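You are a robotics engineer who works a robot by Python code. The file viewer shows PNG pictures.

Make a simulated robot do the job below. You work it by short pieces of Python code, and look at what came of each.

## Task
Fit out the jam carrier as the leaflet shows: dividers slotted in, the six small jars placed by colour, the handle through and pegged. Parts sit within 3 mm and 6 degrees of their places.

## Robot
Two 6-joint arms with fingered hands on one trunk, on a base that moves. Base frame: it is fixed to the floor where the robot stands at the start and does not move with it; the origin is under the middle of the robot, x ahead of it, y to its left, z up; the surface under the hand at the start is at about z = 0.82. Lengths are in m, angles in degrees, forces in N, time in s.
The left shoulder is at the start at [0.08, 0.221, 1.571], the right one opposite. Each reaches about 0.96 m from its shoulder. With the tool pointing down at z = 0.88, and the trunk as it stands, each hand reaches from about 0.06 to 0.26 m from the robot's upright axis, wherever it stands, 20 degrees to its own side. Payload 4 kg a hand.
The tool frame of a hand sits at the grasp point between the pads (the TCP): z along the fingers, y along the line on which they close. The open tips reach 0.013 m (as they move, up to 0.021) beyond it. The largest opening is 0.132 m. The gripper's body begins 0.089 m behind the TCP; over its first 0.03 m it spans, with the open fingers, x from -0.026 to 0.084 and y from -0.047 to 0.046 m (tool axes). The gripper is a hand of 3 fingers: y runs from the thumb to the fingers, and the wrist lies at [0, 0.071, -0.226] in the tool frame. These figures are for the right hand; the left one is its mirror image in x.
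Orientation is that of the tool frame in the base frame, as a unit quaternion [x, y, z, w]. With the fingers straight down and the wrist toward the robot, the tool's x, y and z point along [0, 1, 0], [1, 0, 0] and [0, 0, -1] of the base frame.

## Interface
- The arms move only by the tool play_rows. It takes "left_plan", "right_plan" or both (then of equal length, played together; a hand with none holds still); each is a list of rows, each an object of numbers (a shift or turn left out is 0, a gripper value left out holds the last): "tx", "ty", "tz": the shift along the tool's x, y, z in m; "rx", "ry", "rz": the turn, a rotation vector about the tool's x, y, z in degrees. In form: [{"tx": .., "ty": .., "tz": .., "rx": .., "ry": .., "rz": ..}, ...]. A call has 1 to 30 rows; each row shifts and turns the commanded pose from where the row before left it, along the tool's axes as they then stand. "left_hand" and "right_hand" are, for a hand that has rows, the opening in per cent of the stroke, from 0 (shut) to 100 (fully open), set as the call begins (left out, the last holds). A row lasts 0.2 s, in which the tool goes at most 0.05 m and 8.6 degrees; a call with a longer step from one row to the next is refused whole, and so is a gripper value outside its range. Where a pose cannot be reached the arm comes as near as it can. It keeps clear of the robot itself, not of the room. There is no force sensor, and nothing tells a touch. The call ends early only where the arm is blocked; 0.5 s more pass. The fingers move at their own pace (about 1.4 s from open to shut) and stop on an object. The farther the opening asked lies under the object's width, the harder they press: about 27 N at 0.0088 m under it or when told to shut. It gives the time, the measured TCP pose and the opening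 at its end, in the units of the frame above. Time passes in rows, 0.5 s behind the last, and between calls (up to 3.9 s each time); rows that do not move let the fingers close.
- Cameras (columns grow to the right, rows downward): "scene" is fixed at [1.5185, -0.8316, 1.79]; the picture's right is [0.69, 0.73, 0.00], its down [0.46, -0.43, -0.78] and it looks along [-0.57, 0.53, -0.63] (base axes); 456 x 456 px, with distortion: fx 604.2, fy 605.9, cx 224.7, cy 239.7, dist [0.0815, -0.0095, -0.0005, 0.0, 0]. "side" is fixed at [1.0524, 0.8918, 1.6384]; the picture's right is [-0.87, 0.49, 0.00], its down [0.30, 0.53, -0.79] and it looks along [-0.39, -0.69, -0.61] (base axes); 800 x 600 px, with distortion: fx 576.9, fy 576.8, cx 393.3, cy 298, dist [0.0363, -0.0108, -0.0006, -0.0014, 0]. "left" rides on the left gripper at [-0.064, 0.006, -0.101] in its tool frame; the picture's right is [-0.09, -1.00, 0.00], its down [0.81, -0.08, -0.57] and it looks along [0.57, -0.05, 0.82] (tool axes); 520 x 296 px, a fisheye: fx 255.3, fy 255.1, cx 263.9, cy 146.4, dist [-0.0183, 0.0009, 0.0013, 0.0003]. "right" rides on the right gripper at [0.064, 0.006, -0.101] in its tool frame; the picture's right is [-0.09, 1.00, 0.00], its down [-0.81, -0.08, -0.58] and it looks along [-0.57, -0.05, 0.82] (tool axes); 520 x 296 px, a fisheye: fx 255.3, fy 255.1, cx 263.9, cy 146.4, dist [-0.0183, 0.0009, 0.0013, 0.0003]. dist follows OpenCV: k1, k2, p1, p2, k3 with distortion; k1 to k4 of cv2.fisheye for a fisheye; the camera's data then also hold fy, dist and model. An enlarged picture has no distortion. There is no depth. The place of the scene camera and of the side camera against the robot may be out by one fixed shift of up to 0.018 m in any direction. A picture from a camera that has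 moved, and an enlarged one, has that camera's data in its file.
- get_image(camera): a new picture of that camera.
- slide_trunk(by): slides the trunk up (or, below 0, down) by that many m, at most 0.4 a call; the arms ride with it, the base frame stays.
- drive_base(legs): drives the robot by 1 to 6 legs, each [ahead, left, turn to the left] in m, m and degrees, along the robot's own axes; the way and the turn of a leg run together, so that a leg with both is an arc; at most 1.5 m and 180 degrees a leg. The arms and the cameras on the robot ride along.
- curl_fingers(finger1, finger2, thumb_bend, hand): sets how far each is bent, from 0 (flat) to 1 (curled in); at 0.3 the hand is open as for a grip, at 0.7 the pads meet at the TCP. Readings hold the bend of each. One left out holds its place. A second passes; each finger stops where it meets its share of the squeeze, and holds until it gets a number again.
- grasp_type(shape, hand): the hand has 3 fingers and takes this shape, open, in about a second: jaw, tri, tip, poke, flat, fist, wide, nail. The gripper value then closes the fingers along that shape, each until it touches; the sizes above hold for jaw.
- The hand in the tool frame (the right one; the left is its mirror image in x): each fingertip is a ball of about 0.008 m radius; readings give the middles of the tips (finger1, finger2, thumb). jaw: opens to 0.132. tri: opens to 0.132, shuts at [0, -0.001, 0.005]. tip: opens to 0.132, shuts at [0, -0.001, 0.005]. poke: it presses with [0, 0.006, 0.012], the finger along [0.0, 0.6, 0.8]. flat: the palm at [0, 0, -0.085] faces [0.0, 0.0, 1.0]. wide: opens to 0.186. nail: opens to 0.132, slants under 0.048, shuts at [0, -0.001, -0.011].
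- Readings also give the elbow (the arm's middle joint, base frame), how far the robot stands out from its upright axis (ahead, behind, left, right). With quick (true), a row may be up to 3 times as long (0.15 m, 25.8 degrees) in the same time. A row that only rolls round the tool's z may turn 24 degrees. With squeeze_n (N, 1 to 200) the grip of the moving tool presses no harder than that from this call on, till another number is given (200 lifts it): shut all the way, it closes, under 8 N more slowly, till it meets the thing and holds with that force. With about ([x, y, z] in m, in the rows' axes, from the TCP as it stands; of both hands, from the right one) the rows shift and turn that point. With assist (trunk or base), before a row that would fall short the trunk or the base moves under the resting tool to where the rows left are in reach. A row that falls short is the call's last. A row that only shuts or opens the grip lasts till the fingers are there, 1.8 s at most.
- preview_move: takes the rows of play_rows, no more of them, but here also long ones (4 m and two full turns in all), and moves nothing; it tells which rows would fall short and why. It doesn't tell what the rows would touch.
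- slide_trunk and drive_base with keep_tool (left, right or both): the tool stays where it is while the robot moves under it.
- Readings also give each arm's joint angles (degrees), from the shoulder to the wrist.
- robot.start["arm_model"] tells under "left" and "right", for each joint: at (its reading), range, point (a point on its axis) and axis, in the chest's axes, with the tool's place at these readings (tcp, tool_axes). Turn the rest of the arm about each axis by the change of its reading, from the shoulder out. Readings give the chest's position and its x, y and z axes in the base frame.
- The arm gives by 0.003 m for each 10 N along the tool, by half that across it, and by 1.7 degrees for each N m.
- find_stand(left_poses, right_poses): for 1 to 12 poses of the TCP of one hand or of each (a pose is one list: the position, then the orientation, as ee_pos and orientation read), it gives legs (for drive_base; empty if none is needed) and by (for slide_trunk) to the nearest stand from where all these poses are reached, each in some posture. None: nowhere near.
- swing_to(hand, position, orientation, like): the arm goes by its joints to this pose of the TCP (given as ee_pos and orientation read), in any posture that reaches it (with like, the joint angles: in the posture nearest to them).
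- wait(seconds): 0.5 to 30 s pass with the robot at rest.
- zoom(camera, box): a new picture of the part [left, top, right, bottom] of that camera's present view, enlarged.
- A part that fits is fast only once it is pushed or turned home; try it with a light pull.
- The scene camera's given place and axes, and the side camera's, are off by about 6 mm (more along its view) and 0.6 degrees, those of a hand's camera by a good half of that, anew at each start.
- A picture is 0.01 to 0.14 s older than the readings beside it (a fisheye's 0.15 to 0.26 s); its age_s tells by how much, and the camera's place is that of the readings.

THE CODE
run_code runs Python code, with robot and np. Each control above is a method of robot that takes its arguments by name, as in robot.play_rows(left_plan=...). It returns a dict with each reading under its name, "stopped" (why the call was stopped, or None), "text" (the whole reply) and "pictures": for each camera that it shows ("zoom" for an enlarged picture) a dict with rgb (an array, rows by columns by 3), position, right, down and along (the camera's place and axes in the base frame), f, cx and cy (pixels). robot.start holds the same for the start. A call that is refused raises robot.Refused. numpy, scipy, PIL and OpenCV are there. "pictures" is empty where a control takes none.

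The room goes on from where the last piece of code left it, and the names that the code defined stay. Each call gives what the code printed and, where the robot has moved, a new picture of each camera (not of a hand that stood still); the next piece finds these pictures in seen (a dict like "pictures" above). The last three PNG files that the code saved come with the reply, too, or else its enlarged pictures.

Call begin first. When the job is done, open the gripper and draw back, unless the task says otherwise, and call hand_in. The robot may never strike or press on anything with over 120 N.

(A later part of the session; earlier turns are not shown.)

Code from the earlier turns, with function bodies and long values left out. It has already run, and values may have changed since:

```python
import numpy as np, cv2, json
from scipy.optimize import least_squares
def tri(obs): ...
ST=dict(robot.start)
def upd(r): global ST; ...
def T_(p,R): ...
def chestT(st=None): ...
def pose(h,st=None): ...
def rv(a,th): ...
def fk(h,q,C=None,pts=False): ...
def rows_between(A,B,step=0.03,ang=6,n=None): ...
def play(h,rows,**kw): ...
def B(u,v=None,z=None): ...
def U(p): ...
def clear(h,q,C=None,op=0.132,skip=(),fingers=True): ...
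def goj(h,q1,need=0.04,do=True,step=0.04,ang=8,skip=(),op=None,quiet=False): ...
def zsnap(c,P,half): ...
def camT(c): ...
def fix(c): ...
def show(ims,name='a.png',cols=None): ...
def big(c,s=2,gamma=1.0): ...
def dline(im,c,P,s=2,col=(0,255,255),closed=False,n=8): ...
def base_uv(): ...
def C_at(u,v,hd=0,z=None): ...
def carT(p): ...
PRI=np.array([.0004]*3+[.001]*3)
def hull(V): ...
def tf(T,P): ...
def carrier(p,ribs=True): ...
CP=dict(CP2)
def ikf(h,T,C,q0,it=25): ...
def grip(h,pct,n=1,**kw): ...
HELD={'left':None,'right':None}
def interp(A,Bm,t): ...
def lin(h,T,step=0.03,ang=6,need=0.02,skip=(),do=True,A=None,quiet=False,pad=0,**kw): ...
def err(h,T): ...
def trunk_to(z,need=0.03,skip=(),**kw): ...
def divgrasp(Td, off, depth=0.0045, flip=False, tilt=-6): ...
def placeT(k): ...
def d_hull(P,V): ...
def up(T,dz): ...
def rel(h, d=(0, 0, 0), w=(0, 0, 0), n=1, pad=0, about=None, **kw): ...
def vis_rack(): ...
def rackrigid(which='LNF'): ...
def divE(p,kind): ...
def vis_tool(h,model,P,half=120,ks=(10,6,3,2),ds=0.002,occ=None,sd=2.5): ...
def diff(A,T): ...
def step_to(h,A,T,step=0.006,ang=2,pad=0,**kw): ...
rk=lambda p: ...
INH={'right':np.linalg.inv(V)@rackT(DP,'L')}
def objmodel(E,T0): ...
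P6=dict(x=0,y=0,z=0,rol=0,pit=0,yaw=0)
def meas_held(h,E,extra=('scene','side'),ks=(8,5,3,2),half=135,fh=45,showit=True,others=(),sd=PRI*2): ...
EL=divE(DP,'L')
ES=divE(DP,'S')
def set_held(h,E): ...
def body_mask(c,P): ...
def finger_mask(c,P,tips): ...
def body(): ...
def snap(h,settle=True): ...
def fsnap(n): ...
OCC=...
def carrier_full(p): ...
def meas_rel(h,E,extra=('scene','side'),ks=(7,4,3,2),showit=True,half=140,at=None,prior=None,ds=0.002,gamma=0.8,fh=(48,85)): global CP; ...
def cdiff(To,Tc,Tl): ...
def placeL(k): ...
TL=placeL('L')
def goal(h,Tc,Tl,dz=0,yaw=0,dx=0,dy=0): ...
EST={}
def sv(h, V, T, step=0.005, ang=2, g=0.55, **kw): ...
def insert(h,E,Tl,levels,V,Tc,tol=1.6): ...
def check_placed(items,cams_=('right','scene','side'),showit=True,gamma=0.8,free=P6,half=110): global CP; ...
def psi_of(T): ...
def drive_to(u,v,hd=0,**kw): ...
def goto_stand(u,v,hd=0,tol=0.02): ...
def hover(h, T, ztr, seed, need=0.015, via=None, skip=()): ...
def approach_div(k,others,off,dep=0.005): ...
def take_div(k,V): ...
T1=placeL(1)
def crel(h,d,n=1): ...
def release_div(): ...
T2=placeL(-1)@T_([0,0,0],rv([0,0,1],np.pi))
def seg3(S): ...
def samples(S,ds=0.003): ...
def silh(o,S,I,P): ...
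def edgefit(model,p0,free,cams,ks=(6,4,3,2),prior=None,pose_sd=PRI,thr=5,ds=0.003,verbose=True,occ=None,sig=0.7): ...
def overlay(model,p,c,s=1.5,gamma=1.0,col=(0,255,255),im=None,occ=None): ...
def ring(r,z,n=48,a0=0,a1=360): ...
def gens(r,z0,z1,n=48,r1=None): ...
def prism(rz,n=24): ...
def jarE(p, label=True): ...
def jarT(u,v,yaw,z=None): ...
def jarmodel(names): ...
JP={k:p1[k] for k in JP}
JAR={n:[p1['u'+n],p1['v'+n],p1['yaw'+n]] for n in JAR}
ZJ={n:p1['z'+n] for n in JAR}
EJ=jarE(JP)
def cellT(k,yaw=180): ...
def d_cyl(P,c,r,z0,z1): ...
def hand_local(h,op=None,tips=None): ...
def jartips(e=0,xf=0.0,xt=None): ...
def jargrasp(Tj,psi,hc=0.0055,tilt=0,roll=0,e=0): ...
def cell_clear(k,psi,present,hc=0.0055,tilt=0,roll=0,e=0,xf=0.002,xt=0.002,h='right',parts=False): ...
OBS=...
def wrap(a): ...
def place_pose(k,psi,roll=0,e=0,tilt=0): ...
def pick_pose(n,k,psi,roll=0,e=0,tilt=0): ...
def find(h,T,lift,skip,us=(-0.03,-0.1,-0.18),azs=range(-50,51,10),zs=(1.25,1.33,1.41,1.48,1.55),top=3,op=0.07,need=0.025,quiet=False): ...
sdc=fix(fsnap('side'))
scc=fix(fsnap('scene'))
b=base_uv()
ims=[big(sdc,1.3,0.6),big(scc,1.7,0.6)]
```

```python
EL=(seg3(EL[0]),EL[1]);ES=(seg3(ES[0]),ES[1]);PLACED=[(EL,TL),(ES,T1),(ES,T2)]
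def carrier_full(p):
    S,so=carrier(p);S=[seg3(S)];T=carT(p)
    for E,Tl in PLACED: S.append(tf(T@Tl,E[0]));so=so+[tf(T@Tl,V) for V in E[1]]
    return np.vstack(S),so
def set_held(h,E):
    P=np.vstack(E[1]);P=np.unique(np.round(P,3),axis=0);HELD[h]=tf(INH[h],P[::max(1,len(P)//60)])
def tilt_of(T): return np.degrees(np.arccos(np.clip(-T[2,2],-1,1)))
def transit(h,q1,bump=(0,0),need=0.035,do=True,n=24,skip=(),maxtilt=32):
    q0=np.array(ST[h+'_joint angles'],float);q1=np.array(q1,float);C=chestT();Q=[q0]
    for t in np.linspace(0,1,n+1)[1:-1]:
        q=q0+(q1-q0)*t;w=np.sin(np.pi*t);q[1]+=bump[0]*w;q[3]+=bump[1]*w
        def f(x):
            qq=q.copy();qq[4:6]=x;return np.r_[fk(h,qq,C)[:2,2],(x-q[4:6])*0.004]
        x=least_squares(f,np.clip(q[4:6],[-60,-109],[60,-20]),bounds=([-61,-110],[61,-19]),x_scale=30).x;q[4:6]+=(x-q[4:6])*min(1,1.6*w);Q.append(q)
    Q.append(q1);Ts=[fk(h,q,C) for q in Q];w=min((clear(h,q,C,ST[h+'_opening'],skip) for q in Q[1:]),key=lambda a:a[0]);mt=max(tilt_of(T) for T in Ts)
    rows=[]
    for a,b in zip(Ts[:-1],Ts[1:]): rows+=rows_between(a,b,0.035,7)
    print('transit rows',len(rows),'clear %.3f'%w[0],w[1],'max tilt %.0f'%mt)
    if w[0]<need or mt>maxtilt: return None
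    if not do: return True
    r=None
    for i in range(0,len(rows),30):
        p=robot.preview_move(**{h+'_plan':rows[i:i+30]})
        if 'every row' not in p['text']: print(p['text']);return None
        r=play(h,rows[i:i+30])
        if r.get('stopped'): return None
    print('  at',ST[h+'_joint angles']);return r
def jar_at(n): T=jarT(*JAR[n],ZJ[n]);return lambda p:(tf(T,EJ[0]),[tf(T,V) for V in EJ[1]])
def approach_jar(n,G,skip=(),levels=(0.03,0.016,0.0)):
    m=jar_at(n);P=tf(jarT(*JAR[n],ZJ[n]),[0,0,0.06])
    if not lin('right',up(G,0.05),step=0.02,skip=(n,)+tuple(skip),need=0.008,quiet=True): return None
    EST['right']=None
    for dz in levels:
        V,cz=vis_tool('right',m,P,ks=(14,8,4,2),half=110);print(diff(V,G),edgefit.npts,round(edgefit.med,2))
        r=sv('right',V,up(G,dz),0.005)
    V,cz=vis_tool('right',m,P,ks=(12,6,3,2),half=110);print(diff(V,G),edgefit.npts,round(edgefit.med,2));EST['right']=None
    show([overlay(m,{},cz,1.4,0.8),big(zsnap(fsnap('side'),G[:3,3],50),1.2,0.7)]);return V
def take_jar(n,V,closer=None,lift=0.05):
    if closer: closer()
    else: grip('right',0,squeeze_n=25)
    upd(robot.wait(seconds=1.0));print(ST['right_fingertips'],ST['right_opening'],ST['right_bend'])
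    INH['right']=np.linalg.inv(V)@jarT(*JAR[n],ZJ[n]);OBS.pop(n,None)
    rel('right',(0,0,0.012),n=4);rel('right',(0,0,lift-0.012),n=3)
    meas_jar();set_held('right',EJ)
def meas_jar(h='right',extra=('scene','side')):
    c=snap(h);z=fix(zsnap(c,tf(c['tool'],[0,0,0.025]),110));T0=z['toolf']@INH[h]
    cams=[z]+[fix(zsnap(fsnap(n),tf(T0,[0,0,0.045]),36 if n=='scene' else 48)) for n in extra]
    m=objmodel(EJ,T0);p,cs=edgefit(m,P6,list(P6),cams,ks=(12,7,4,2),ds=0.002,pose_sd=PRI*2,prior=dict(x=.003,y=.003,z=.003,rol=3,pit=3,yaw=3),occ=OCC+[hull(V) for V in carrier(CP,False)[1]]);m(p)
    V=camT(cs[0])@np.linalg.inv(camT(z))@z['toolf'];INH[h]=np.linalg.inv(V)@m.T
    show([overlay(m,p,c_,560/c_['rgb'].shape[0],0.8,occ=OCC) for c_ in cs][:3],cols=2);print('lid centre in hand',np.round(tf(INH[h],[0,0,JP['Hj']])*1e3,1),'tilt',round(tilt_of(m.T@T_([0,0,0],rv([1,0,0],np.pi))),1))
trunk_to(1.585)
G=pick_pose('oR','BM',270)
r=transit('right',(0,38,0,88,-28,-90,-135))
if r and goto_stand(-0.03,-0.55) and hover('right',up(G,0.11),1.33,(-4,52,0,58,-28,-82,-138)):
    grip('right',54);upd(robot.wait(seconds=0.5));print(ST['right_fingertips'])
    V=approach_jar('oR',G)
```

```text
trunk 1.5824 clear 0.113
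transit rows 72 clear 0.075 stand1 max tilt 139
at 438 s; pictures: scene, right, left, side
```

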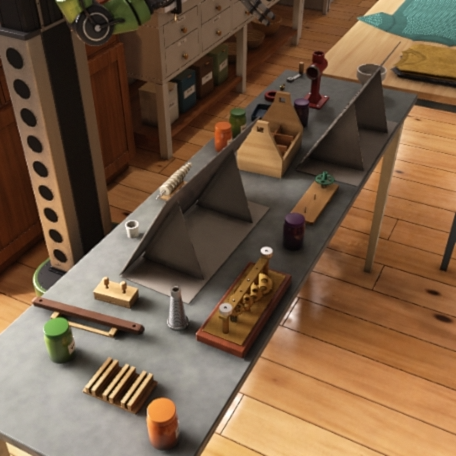

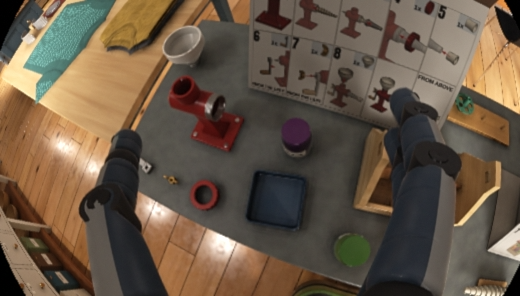

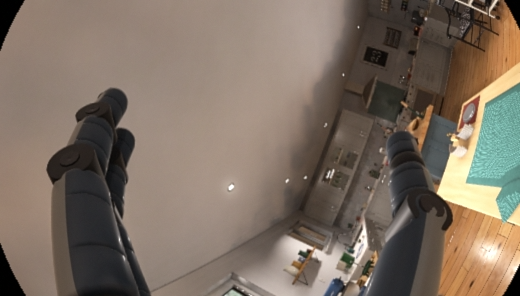

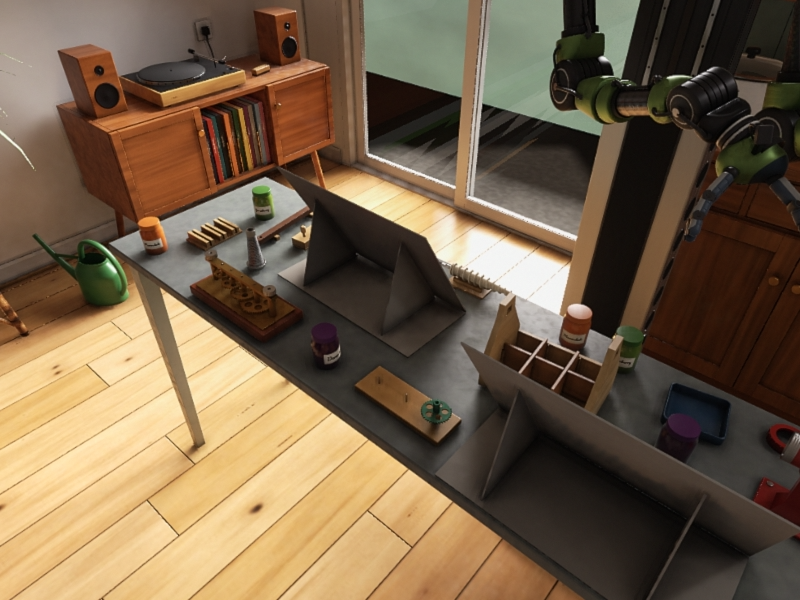

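```python
def transit(h,q1,bump=(0,0),need=0.035,do=True,n=24,skip=(),maxtilt=34):
    q0=np.array(ST[h+'_joint angles'],float);q1=np.array(q1,float);C=chestT();Q=[q0]
    for t in np.linspace(0,1,n+1)[1:-1]:
        q=q0+(q1-q0)*t;w=np.sin(np.pi*t);q[1]+=bump[0]*w;q[3]+=bump[1]*w
        def f(x):
            qq=q.copy();qq[4:6]=x;return np.r_[fk(h,qq,C)[:3,2]-[0,0,-1],(x-q[4:6])*0.004]
        x=least_squares(f,np.clip(q[4:6],[-60,-109],[60,-20]),bounds=([-61,-110],[61,-19]),x_scale=30).x;q[4:6]+=(x-q[4:6])*min(1,1.6*w);Q.append(q)
    Q.append(q1);Ts=[fk(h,q,C) for q in Q];w=min((clear(h,q,C,ST[h+'_opening'],skip) for q in Q[1:]),key=lambda a:a[0]);mt=max(tilt_of(T) for T in Ts)
    rows=[]
    for a,b in zip(Ts[:-1],Ts[1:]): rows+=rows_between(a,b,0.035,7)
    print('transit rows',len(rows),'clear %.3f'%w[0],w[1],'max tilt %.0f'%mt)
    if w[0]<need or mt>maxtilt: return None
    if not do: return True
    r=None
    for i in range(0,len(rows),30):
        p=robot.preview_move(**{h+'_plan':rows[i:i+30]})
        if 'every row' not in p['text']: print(p['text']);return None
        r=play(h,rows[i:i+30])
        if r.get('stopped'): return None
    print('  at',ST[h+'_joint angles']);return r
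r=goj('right',(-20,30,0,95,10,-75,60)) and goj('right',(0,38,0,88,-28,-90,-135))
if r and goto_stand(-0.03,-0.55) and hover('right',up(G,0.11),1.33,(-4,52,0,58,-28,-82,-138)):
    grip('right',54);upd(robot.wait(seconds=0.5));print(ST['right_fingertips'])
    V=approach_jar('oR',G)
```

```text
rows 13 clear (np.float64(0.1238955692959718), 'other arm', -1)
right [-19.9, 29.7, 0.0, 95.7, 10.1, -75.3, 59.7] [0.7202 0.071  1.3276]
rows 25 clear (np.float64(0.15322214871182016), 'stand1', np.int64(7))
right [0.1, 37.6, 0.0, 88.2, -28.0, -90.1, -134.9] [ 0.6637 -0.1825  1.2577]
drive clear (np.float64(0.14988467973131556), 'stand1', np.int64(7), 'right', np.float64(0.0))
base [-0.0257 -0.5674  0.7   ]
hover q [  -6.   53.    0.   60.  -29.  -85. -137.] 0.0
trunk 1.3307 clear 0.100
[[0.0119, 0.0435, 0.0051], [-0.0119, 0.0437, 0.0045], [-0.0001, -0.0445, 0.0045]]
(array([-0.1, -0.9, 48. ]), array([0.12, 0.17, 0.11])) [8] 0.83
(array([ 2.4,  1.3, 32.2]), array([0.2 , 0.06, 0.11])) [8] 0.18
(array([-2.3,  2.8, 16.1]), array([0.22, 0.07, 0.08])) [5] 0.35
(array([ 0.1,  0.1, -1.2]), array([0.17, 0.09, 0.09])) [7] 0.2
at 464 s; pictures: scene, right, left, side, a.png
```

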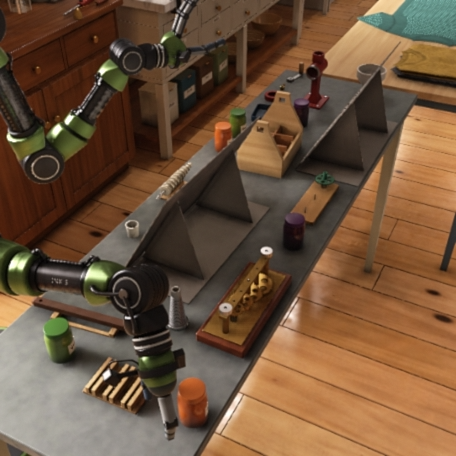

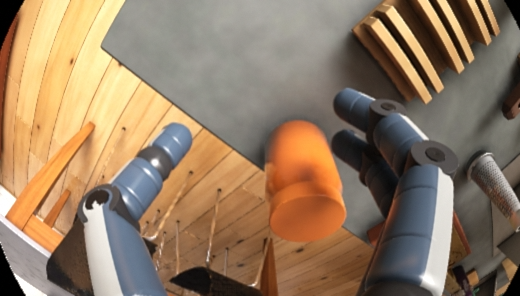

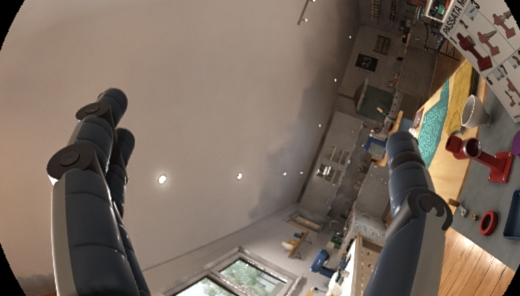

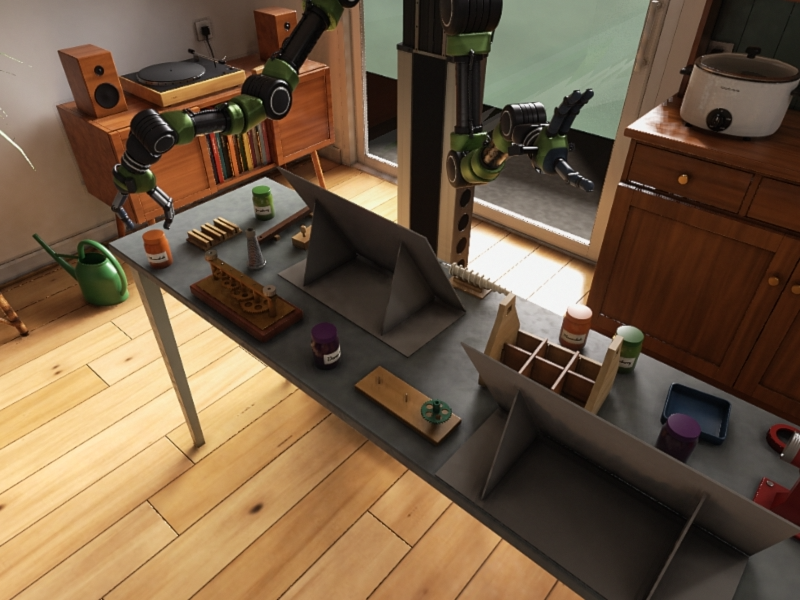

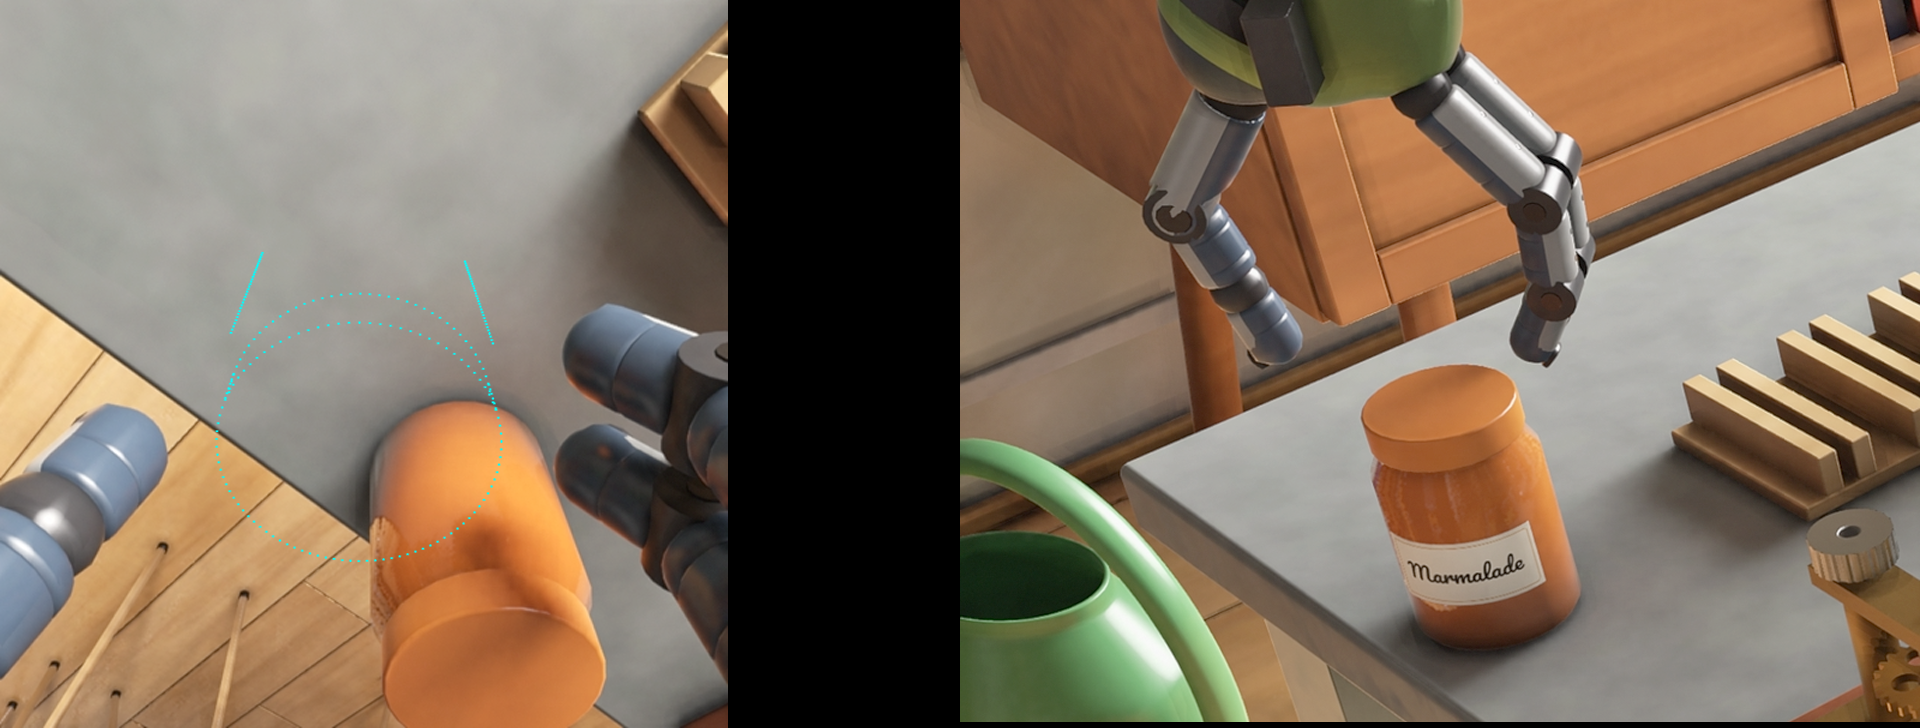

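```python
rel('right',(0,0,0.06),n=4)
sdc=fix(snap('side'));scc=fix(fsnap('scene'))
P,r=tri([(sdc,(154,234)),(scc,(191,387))]);print(U(P),r,'was',JAR['oR'])
old=dict(JAR);JAR['oR']=[U(P)[0],U(P)[1],JAR['oR'][2]]
def refit_jar(n,cams,ks=(14,9,5,3),zfree=False):
    p0=dict(JP);p0.update({'u'+n:JAR[n][0],'v'+n:JAR[n][1],'yaw'+n:JAR[n][2],'z'+n:ZJ[n]})
    p,cs=edgefit(jarmodel([n]),p0,['u'+n,'v'+n,'yaw'+n]+(['z'+n] if zfree else []),cams,ks=ks,ds=0.002,occ=OCC+[hull(V) for V in carrier(CP,False)[1]],pose_sd=PRI*0.5,prior={'yaw'+n:15},verbose=False)
    print(n,np.round([p['u'+n],p['v'+n],p['yaw'+n]],4),'moved mm',np.round((np.array([p['u'+n],p['v'+n]])-JAR[n][:2])*1e3,1),'pts',edgefit.npts,round(edgefit.med,2));JAR[n]=[p['u'+n],p['v'+n],p['yaw'+n]]
    u,v,_=JAR[n];OBS[n]=((u-.027,v-.027,0.8),(u+.027,v+.027,0.903))
    return [overlay(jarmodel([n]),p,c,400/c['rgb'].shape[0],0.7,occ=OCC)[:,:534] for c in cs]
ims=[]
for n in JAR:
    u,v,_=JAR[n];ims.append(refit_jar(n,[fix(zsnap(c['raw'],B(u,v,0.865),hh)) for c,hh in((sdc,42),(scc,32))]))
show([i[0] for i in ims]+[ims[-1][1]],'b.png',3)
p=check_placed([],cams_=('scene','side'),showit=False)
```

```text
[ 0.7766 -0.7039  0.9016] [0.0001 0.0001] was [np.float64(0.7541473915374881), np.float64(-0.7677095429459369), np.float64(48.60948048841655)]
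oL [ 0.3802  0.1892 18.681 ] moved mm [0.4 0.7] pts [182, 130] 0.31
gL [ 0.3787  0.2917 11.4971] moved mm [-0.2 -0. ] pts [120, 111] 0.28
pL [   0.5329    0.4457 -164.9403] moved mm [-0.8  0.3] pts [115, 99] 0.3
pM [ 0.7518 -0.1505 93.2789] moved mm [0.1 0.6] pts [183, 120] 0.54
gR [ 0.4673 -0.6961 41.0111] moved mm [0.3 0.4] pts [178, 160] 0.55
oR [ 0.7791 -0.7054 49.6558] moved mm [ 2.6 -1.6] pts [186, 151] 0.51
carrier 0.5311 0.2076 5.16
at 467 s; pictures: scene, right, side, b.png
```

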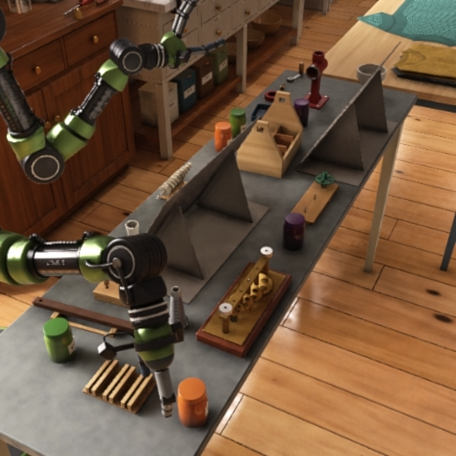

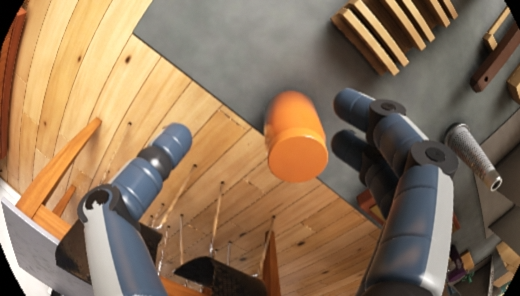

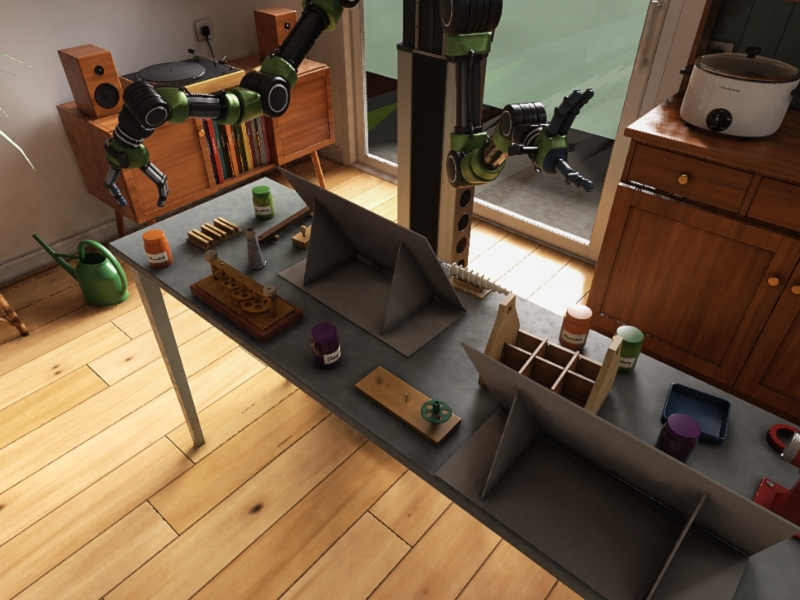

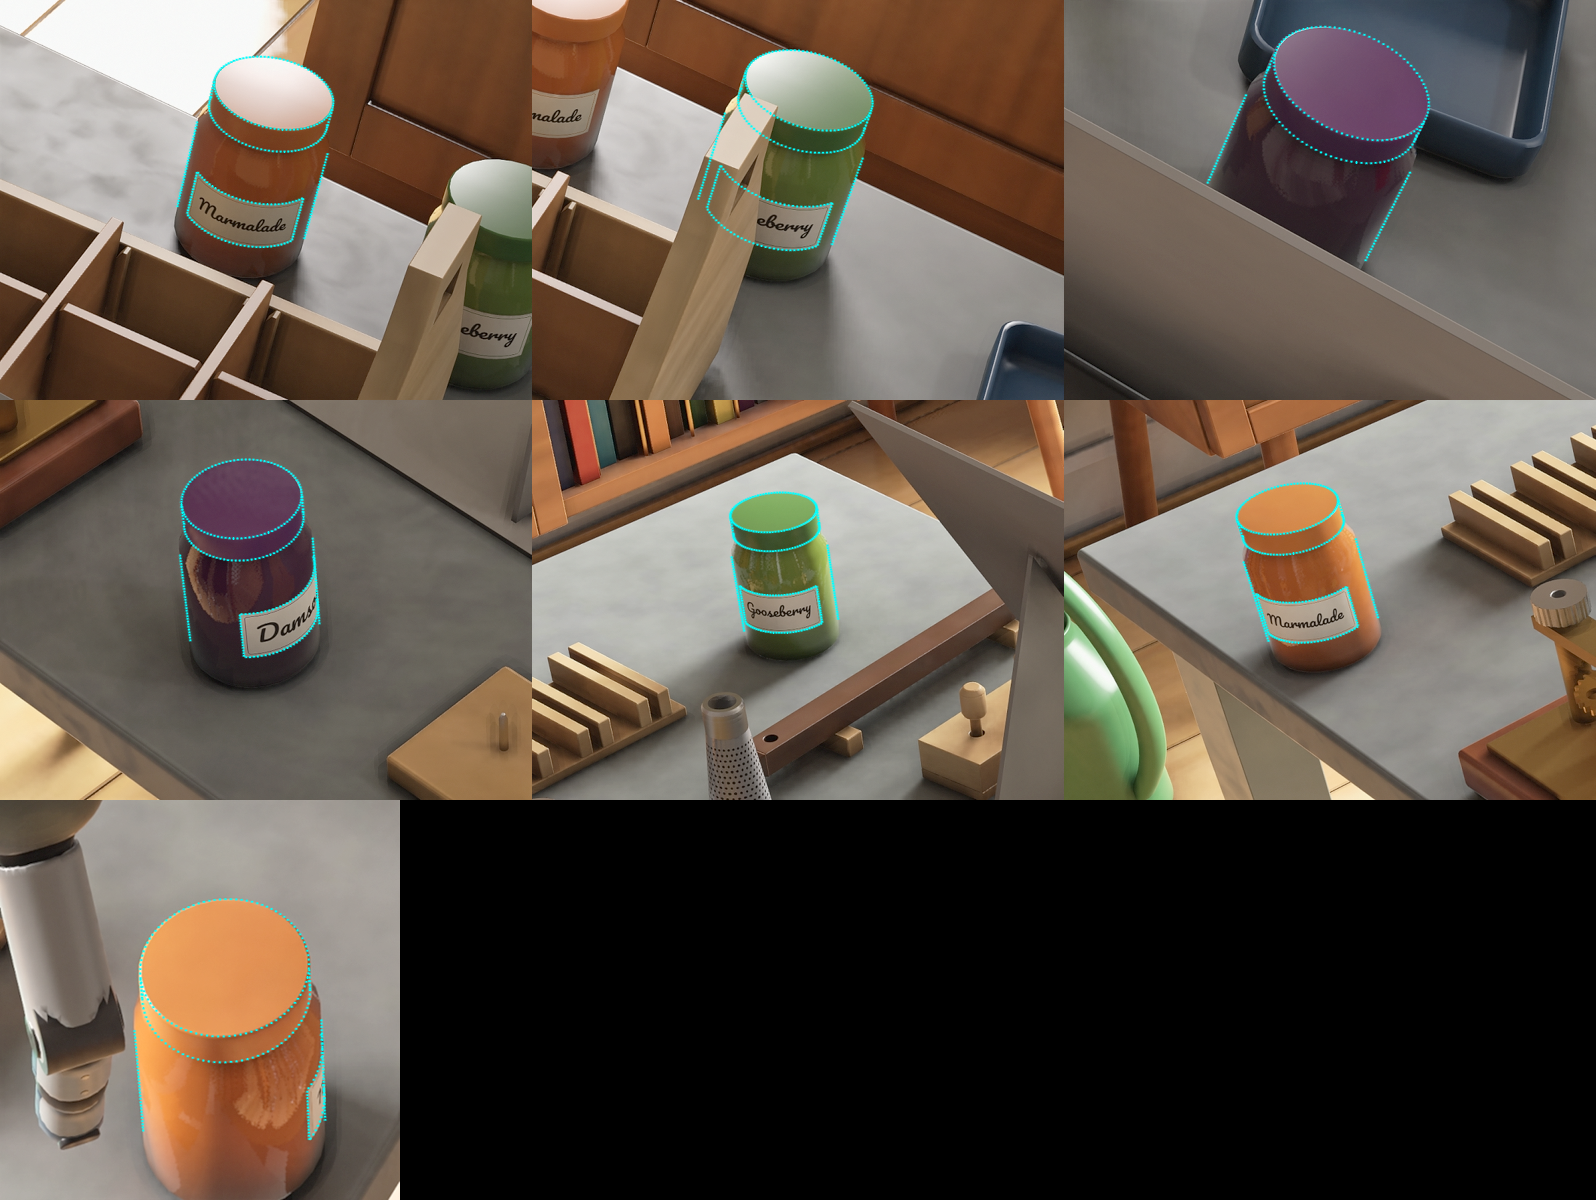

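```python
JAR['pL'][2]=-178.4
def approach_jar(n,G,skip=(),levels=(0.03,0.016,0.0)):
    m=jar_at(n);P=tf(jarT(*JAR[n],ZJ[n]),[0,0,0.06]);V=None
    if not lin('right',up(G,0.05),step=0.02,skip=(n,)+tuple(skip),need=0.008,quiet=True): return None
    EST['right']=None
    for dz in levels+(None,):
        V,cz=vis_tool('right',m,P,ks=(14,8,4,2),half=110);print(diff(V,G),edgefit.npts,round(edgefit.med,2))
        if edgefit.npts[0]<60 or edgefit.med>0.9: print('poor fit: stopped');V=None;break
        if dz is not None: r=sv('right',V,up(G,dz),0.005)
    EST['right']=None
    show([overlay(m,{},cz,1.4,0.8),big(zsnap(fsnap('side'),G[:3,3],50),1.2,0.7)]);return V
G=pick_pose('oR','BM',270)
V=approach_jar('oR',G)
```

```text
(array([ 1.2,  0.6, 50.4]), array([-0.3 , -0.39, -0.11])) [124] 0.32
(array([ 1.8,  1.1, 28.7]), array([ 0.  , -0.06,  0.46])) [124] 0.27
(array([ 0.5, -0.3, 15.5]), array([-0.04,  0.02, -0.08])) [124] 0.3
(array([-0.9, -0.4,  1.2]), array([-0.07,  0.05, -0.06])) [120] 0.23
at 475 s; pictures: scene, right, side, a.png
```

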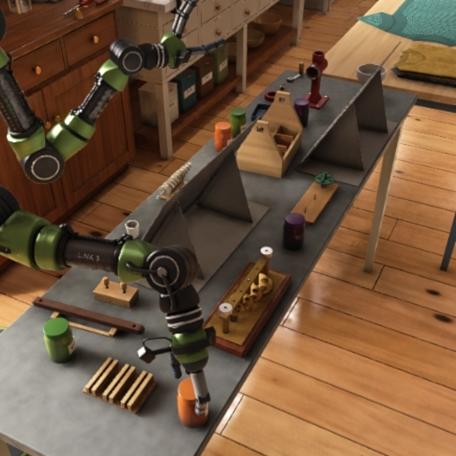

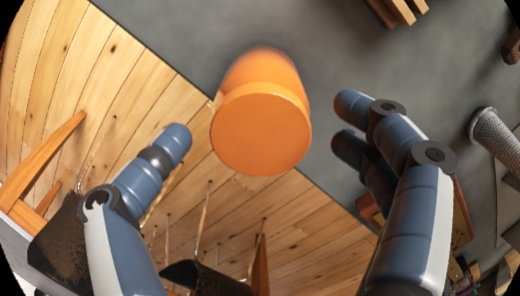

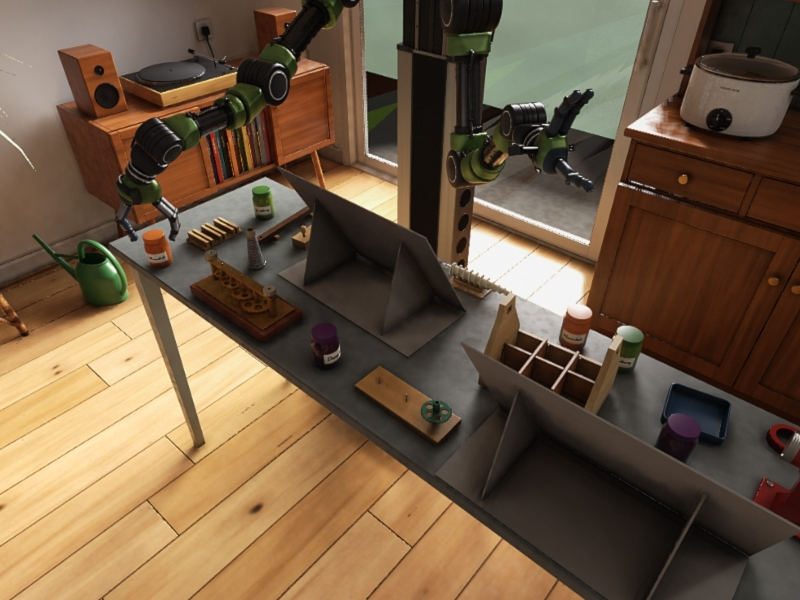

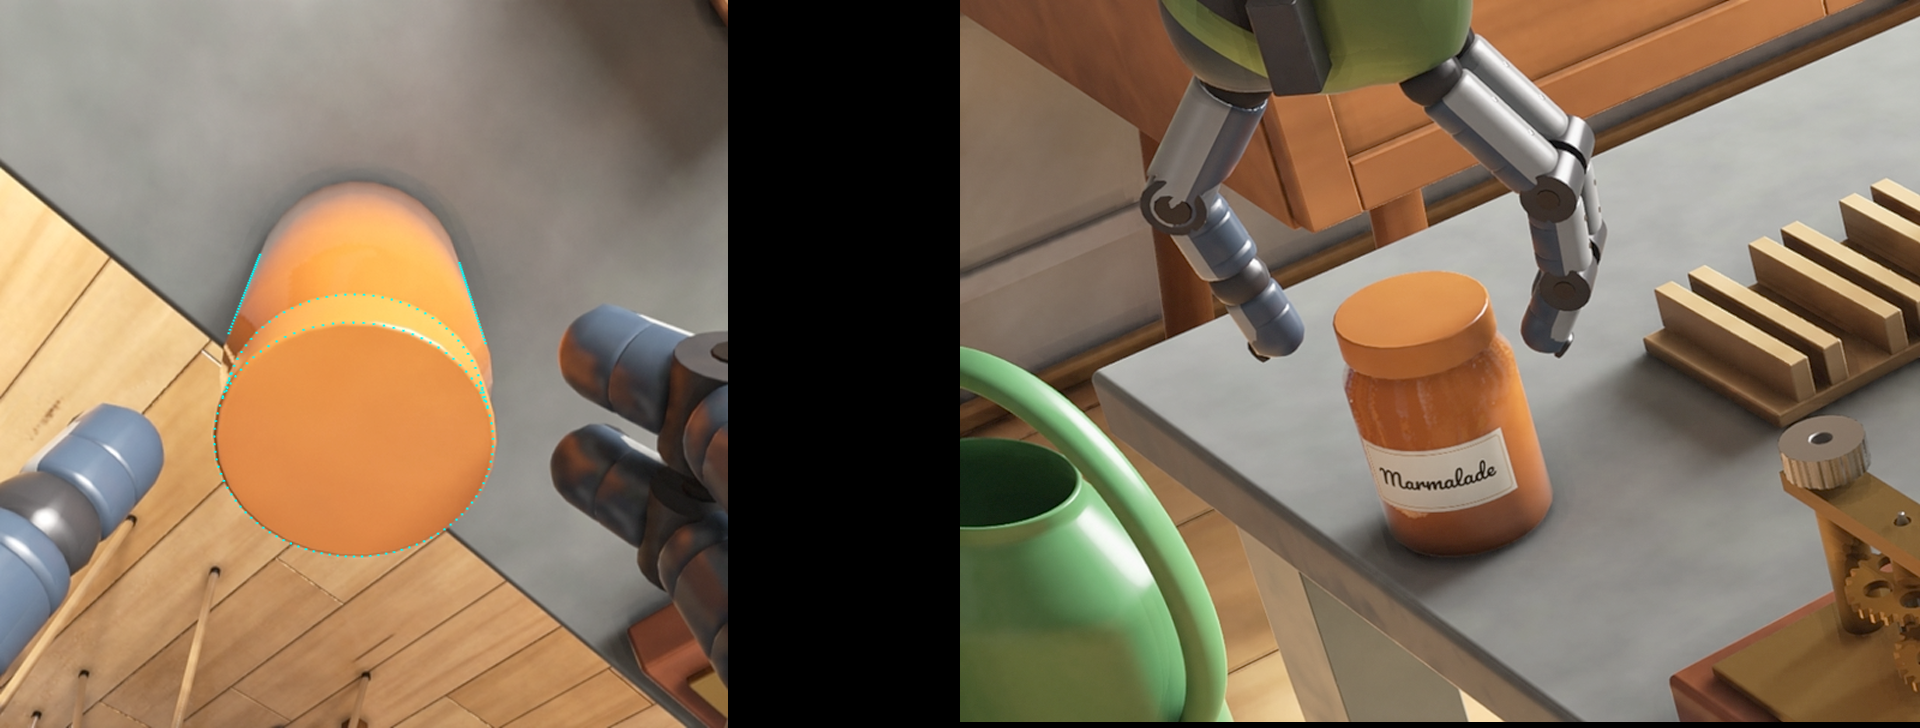

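```python
rel('right',(0,0,-0.0015));V=up(V,-0.0015)
take_jar('oR',V)
```

```text
[[0.0111, 0.0271, 0.0052], [-0.0121, 0.028, 0.0053], [-0.0009, -0.0298, 0.0029]] 0.0421 [0.58, 0.58, 0.56]
pts [89, 105, 153] med px 0.31 {'x': (0.0002, 0.0008), 'y': (-0.0007, 0.0008), 'z': (0.0008, 0.0007), 'rol': (-1.1497, 0.1336), 'pit': (0.0588, 0.1161), 'yaw': (-0.1669, 0.3049)}
lid centre in hand [-1.1  0.7 -1.8] tilt 1.0
at 481 s; pictures: scene, right, side, a.png
```

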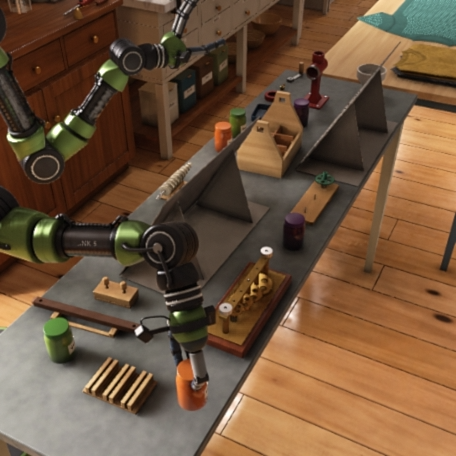

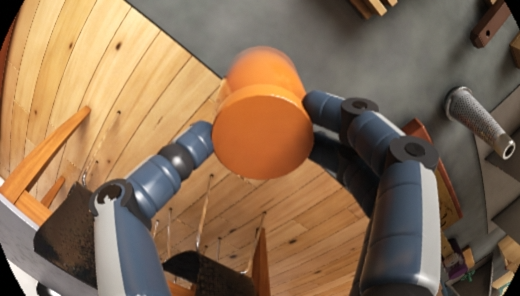

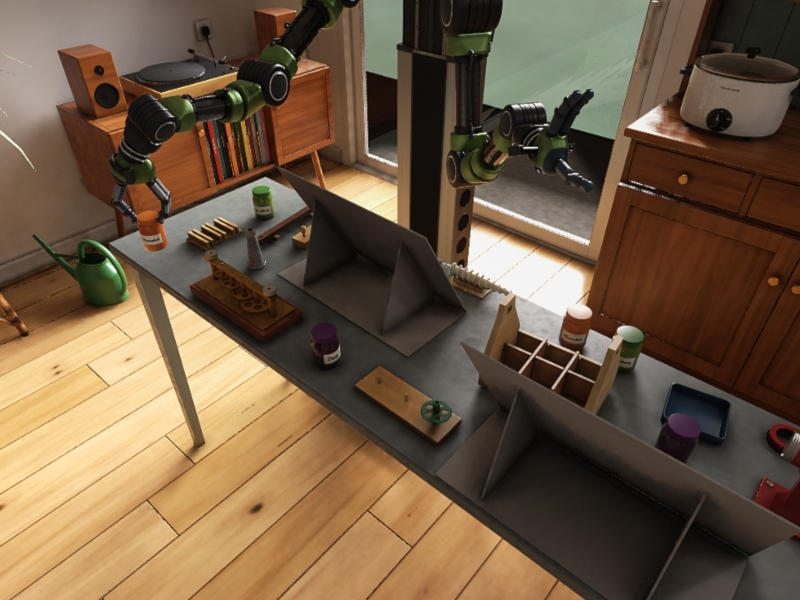

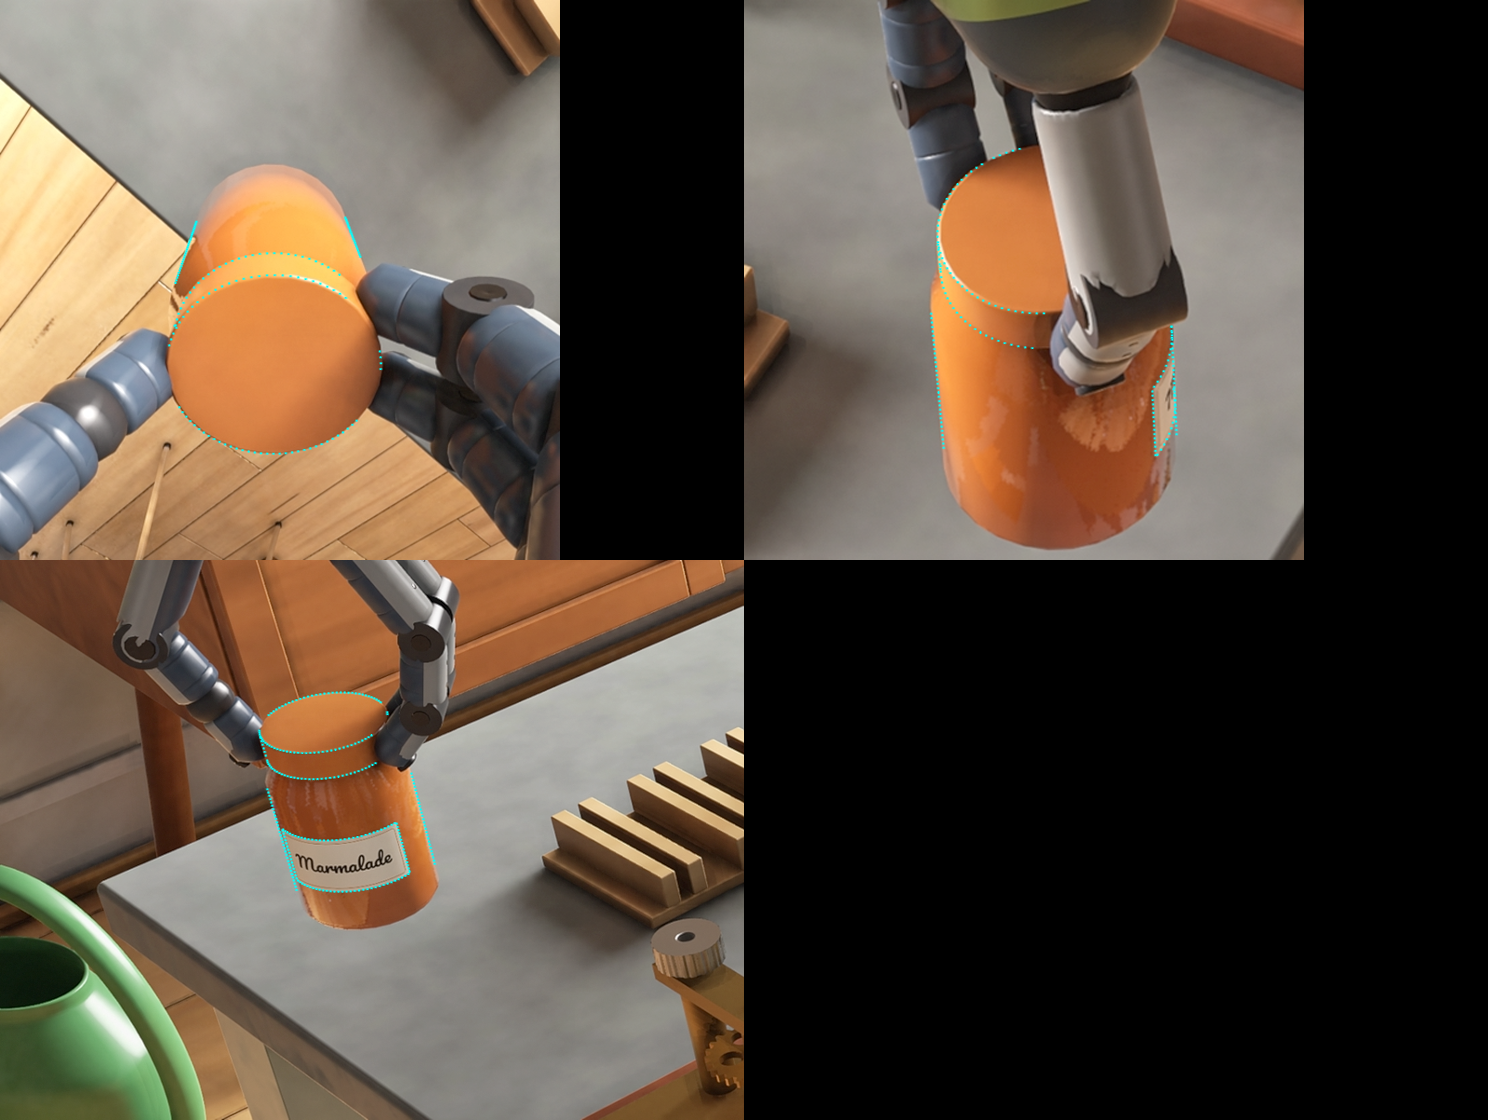

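```python
_jarE=jarE
def jarE(p,label=True):
    S,so=_jarE(p,label);return np.vstack([S,ring(p['rb'],p.get('zb',0.004))]),so
T0=pose('right')@INH['right'];cams=[fix(zsnap(snap('right',False),tf(T0,[0,0,0.05]),110))]+[fix(zsnap(fsnap(n),tf(T0,[0,0,0.045]),36 if n=='scene' else 48)) for n in('scene','side')]
def m(p): return objmodel(jarE(dict(JP,zb=p['zb'])),T0)(p)
p,cs=edgefit(m,dict(P6,zb=0.003),list(P6)+['zb'],cams,ks=(8,5,3,2),ds=0.002,pose_sd=PRI*2);JP['zb']=p['zb'];EJ=jarE(JP)
lin('right',up(pose('right'),0.07)@np.eye(4),quiet=True);lin('right',T_(pose('right')[:3,3]+B(-0.10,0,0.03),pose('right')[:3,:3]))
trunk_to(1.585)
TJ=cellT('BM');TJ[0,3]+=0.001
gq,e=ikf('right',goal('right',carT(CP),TJ,0.19),C_at(-0.04,0.02,0,1.43),(-34,45,0,60,35,-84,122));print(np.round(gq),e)
qv=np.array([5,45,0,70,35,-92,122.])
transit('right',qv,do=False);transit('right',qv,bump=(-10,0),do=False);transit('right',qv,bump=(0,-15),do=False)
```

```text
pts [109, 129, 171] med px 0.39 {'x': (0.0001, 0.0008), 'y': (-0.0006, 0.0008), 'z': (0.0008, 0.0007), 'rol': (-0.0263, 0.1179), 'pit': (0.1962, 0.0998), 'yaw': (0.2061, 0.3198), 'zb': (-0.0003, 0.0002)}
lin rows 4 margin 14 clear 0.104 ('rack', np.int64(91)) [ -12.   44.    0.   85.  -31. -101. -141.]
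  err mm/deg (array([ 1.1,  2.8, -0.5]), array([ 0.03, -0.11, -0.  ]))
trunk 1.5824 clear 0.133
[-33.  49.   0.  67.  34. -94. 127.] 3.5373056175529293e-07
transit rows 48 clear 0.261 stand1 max tilt 52
transit rows 48 clear 0.228 gears max tilt 42
transit rows 48 clear 0.234 gears max tilt 37
at 487 s; pictures: scene, right, left, side, 1097_zoom.png, 1099_zoom.png, 1101_zoom.png
```

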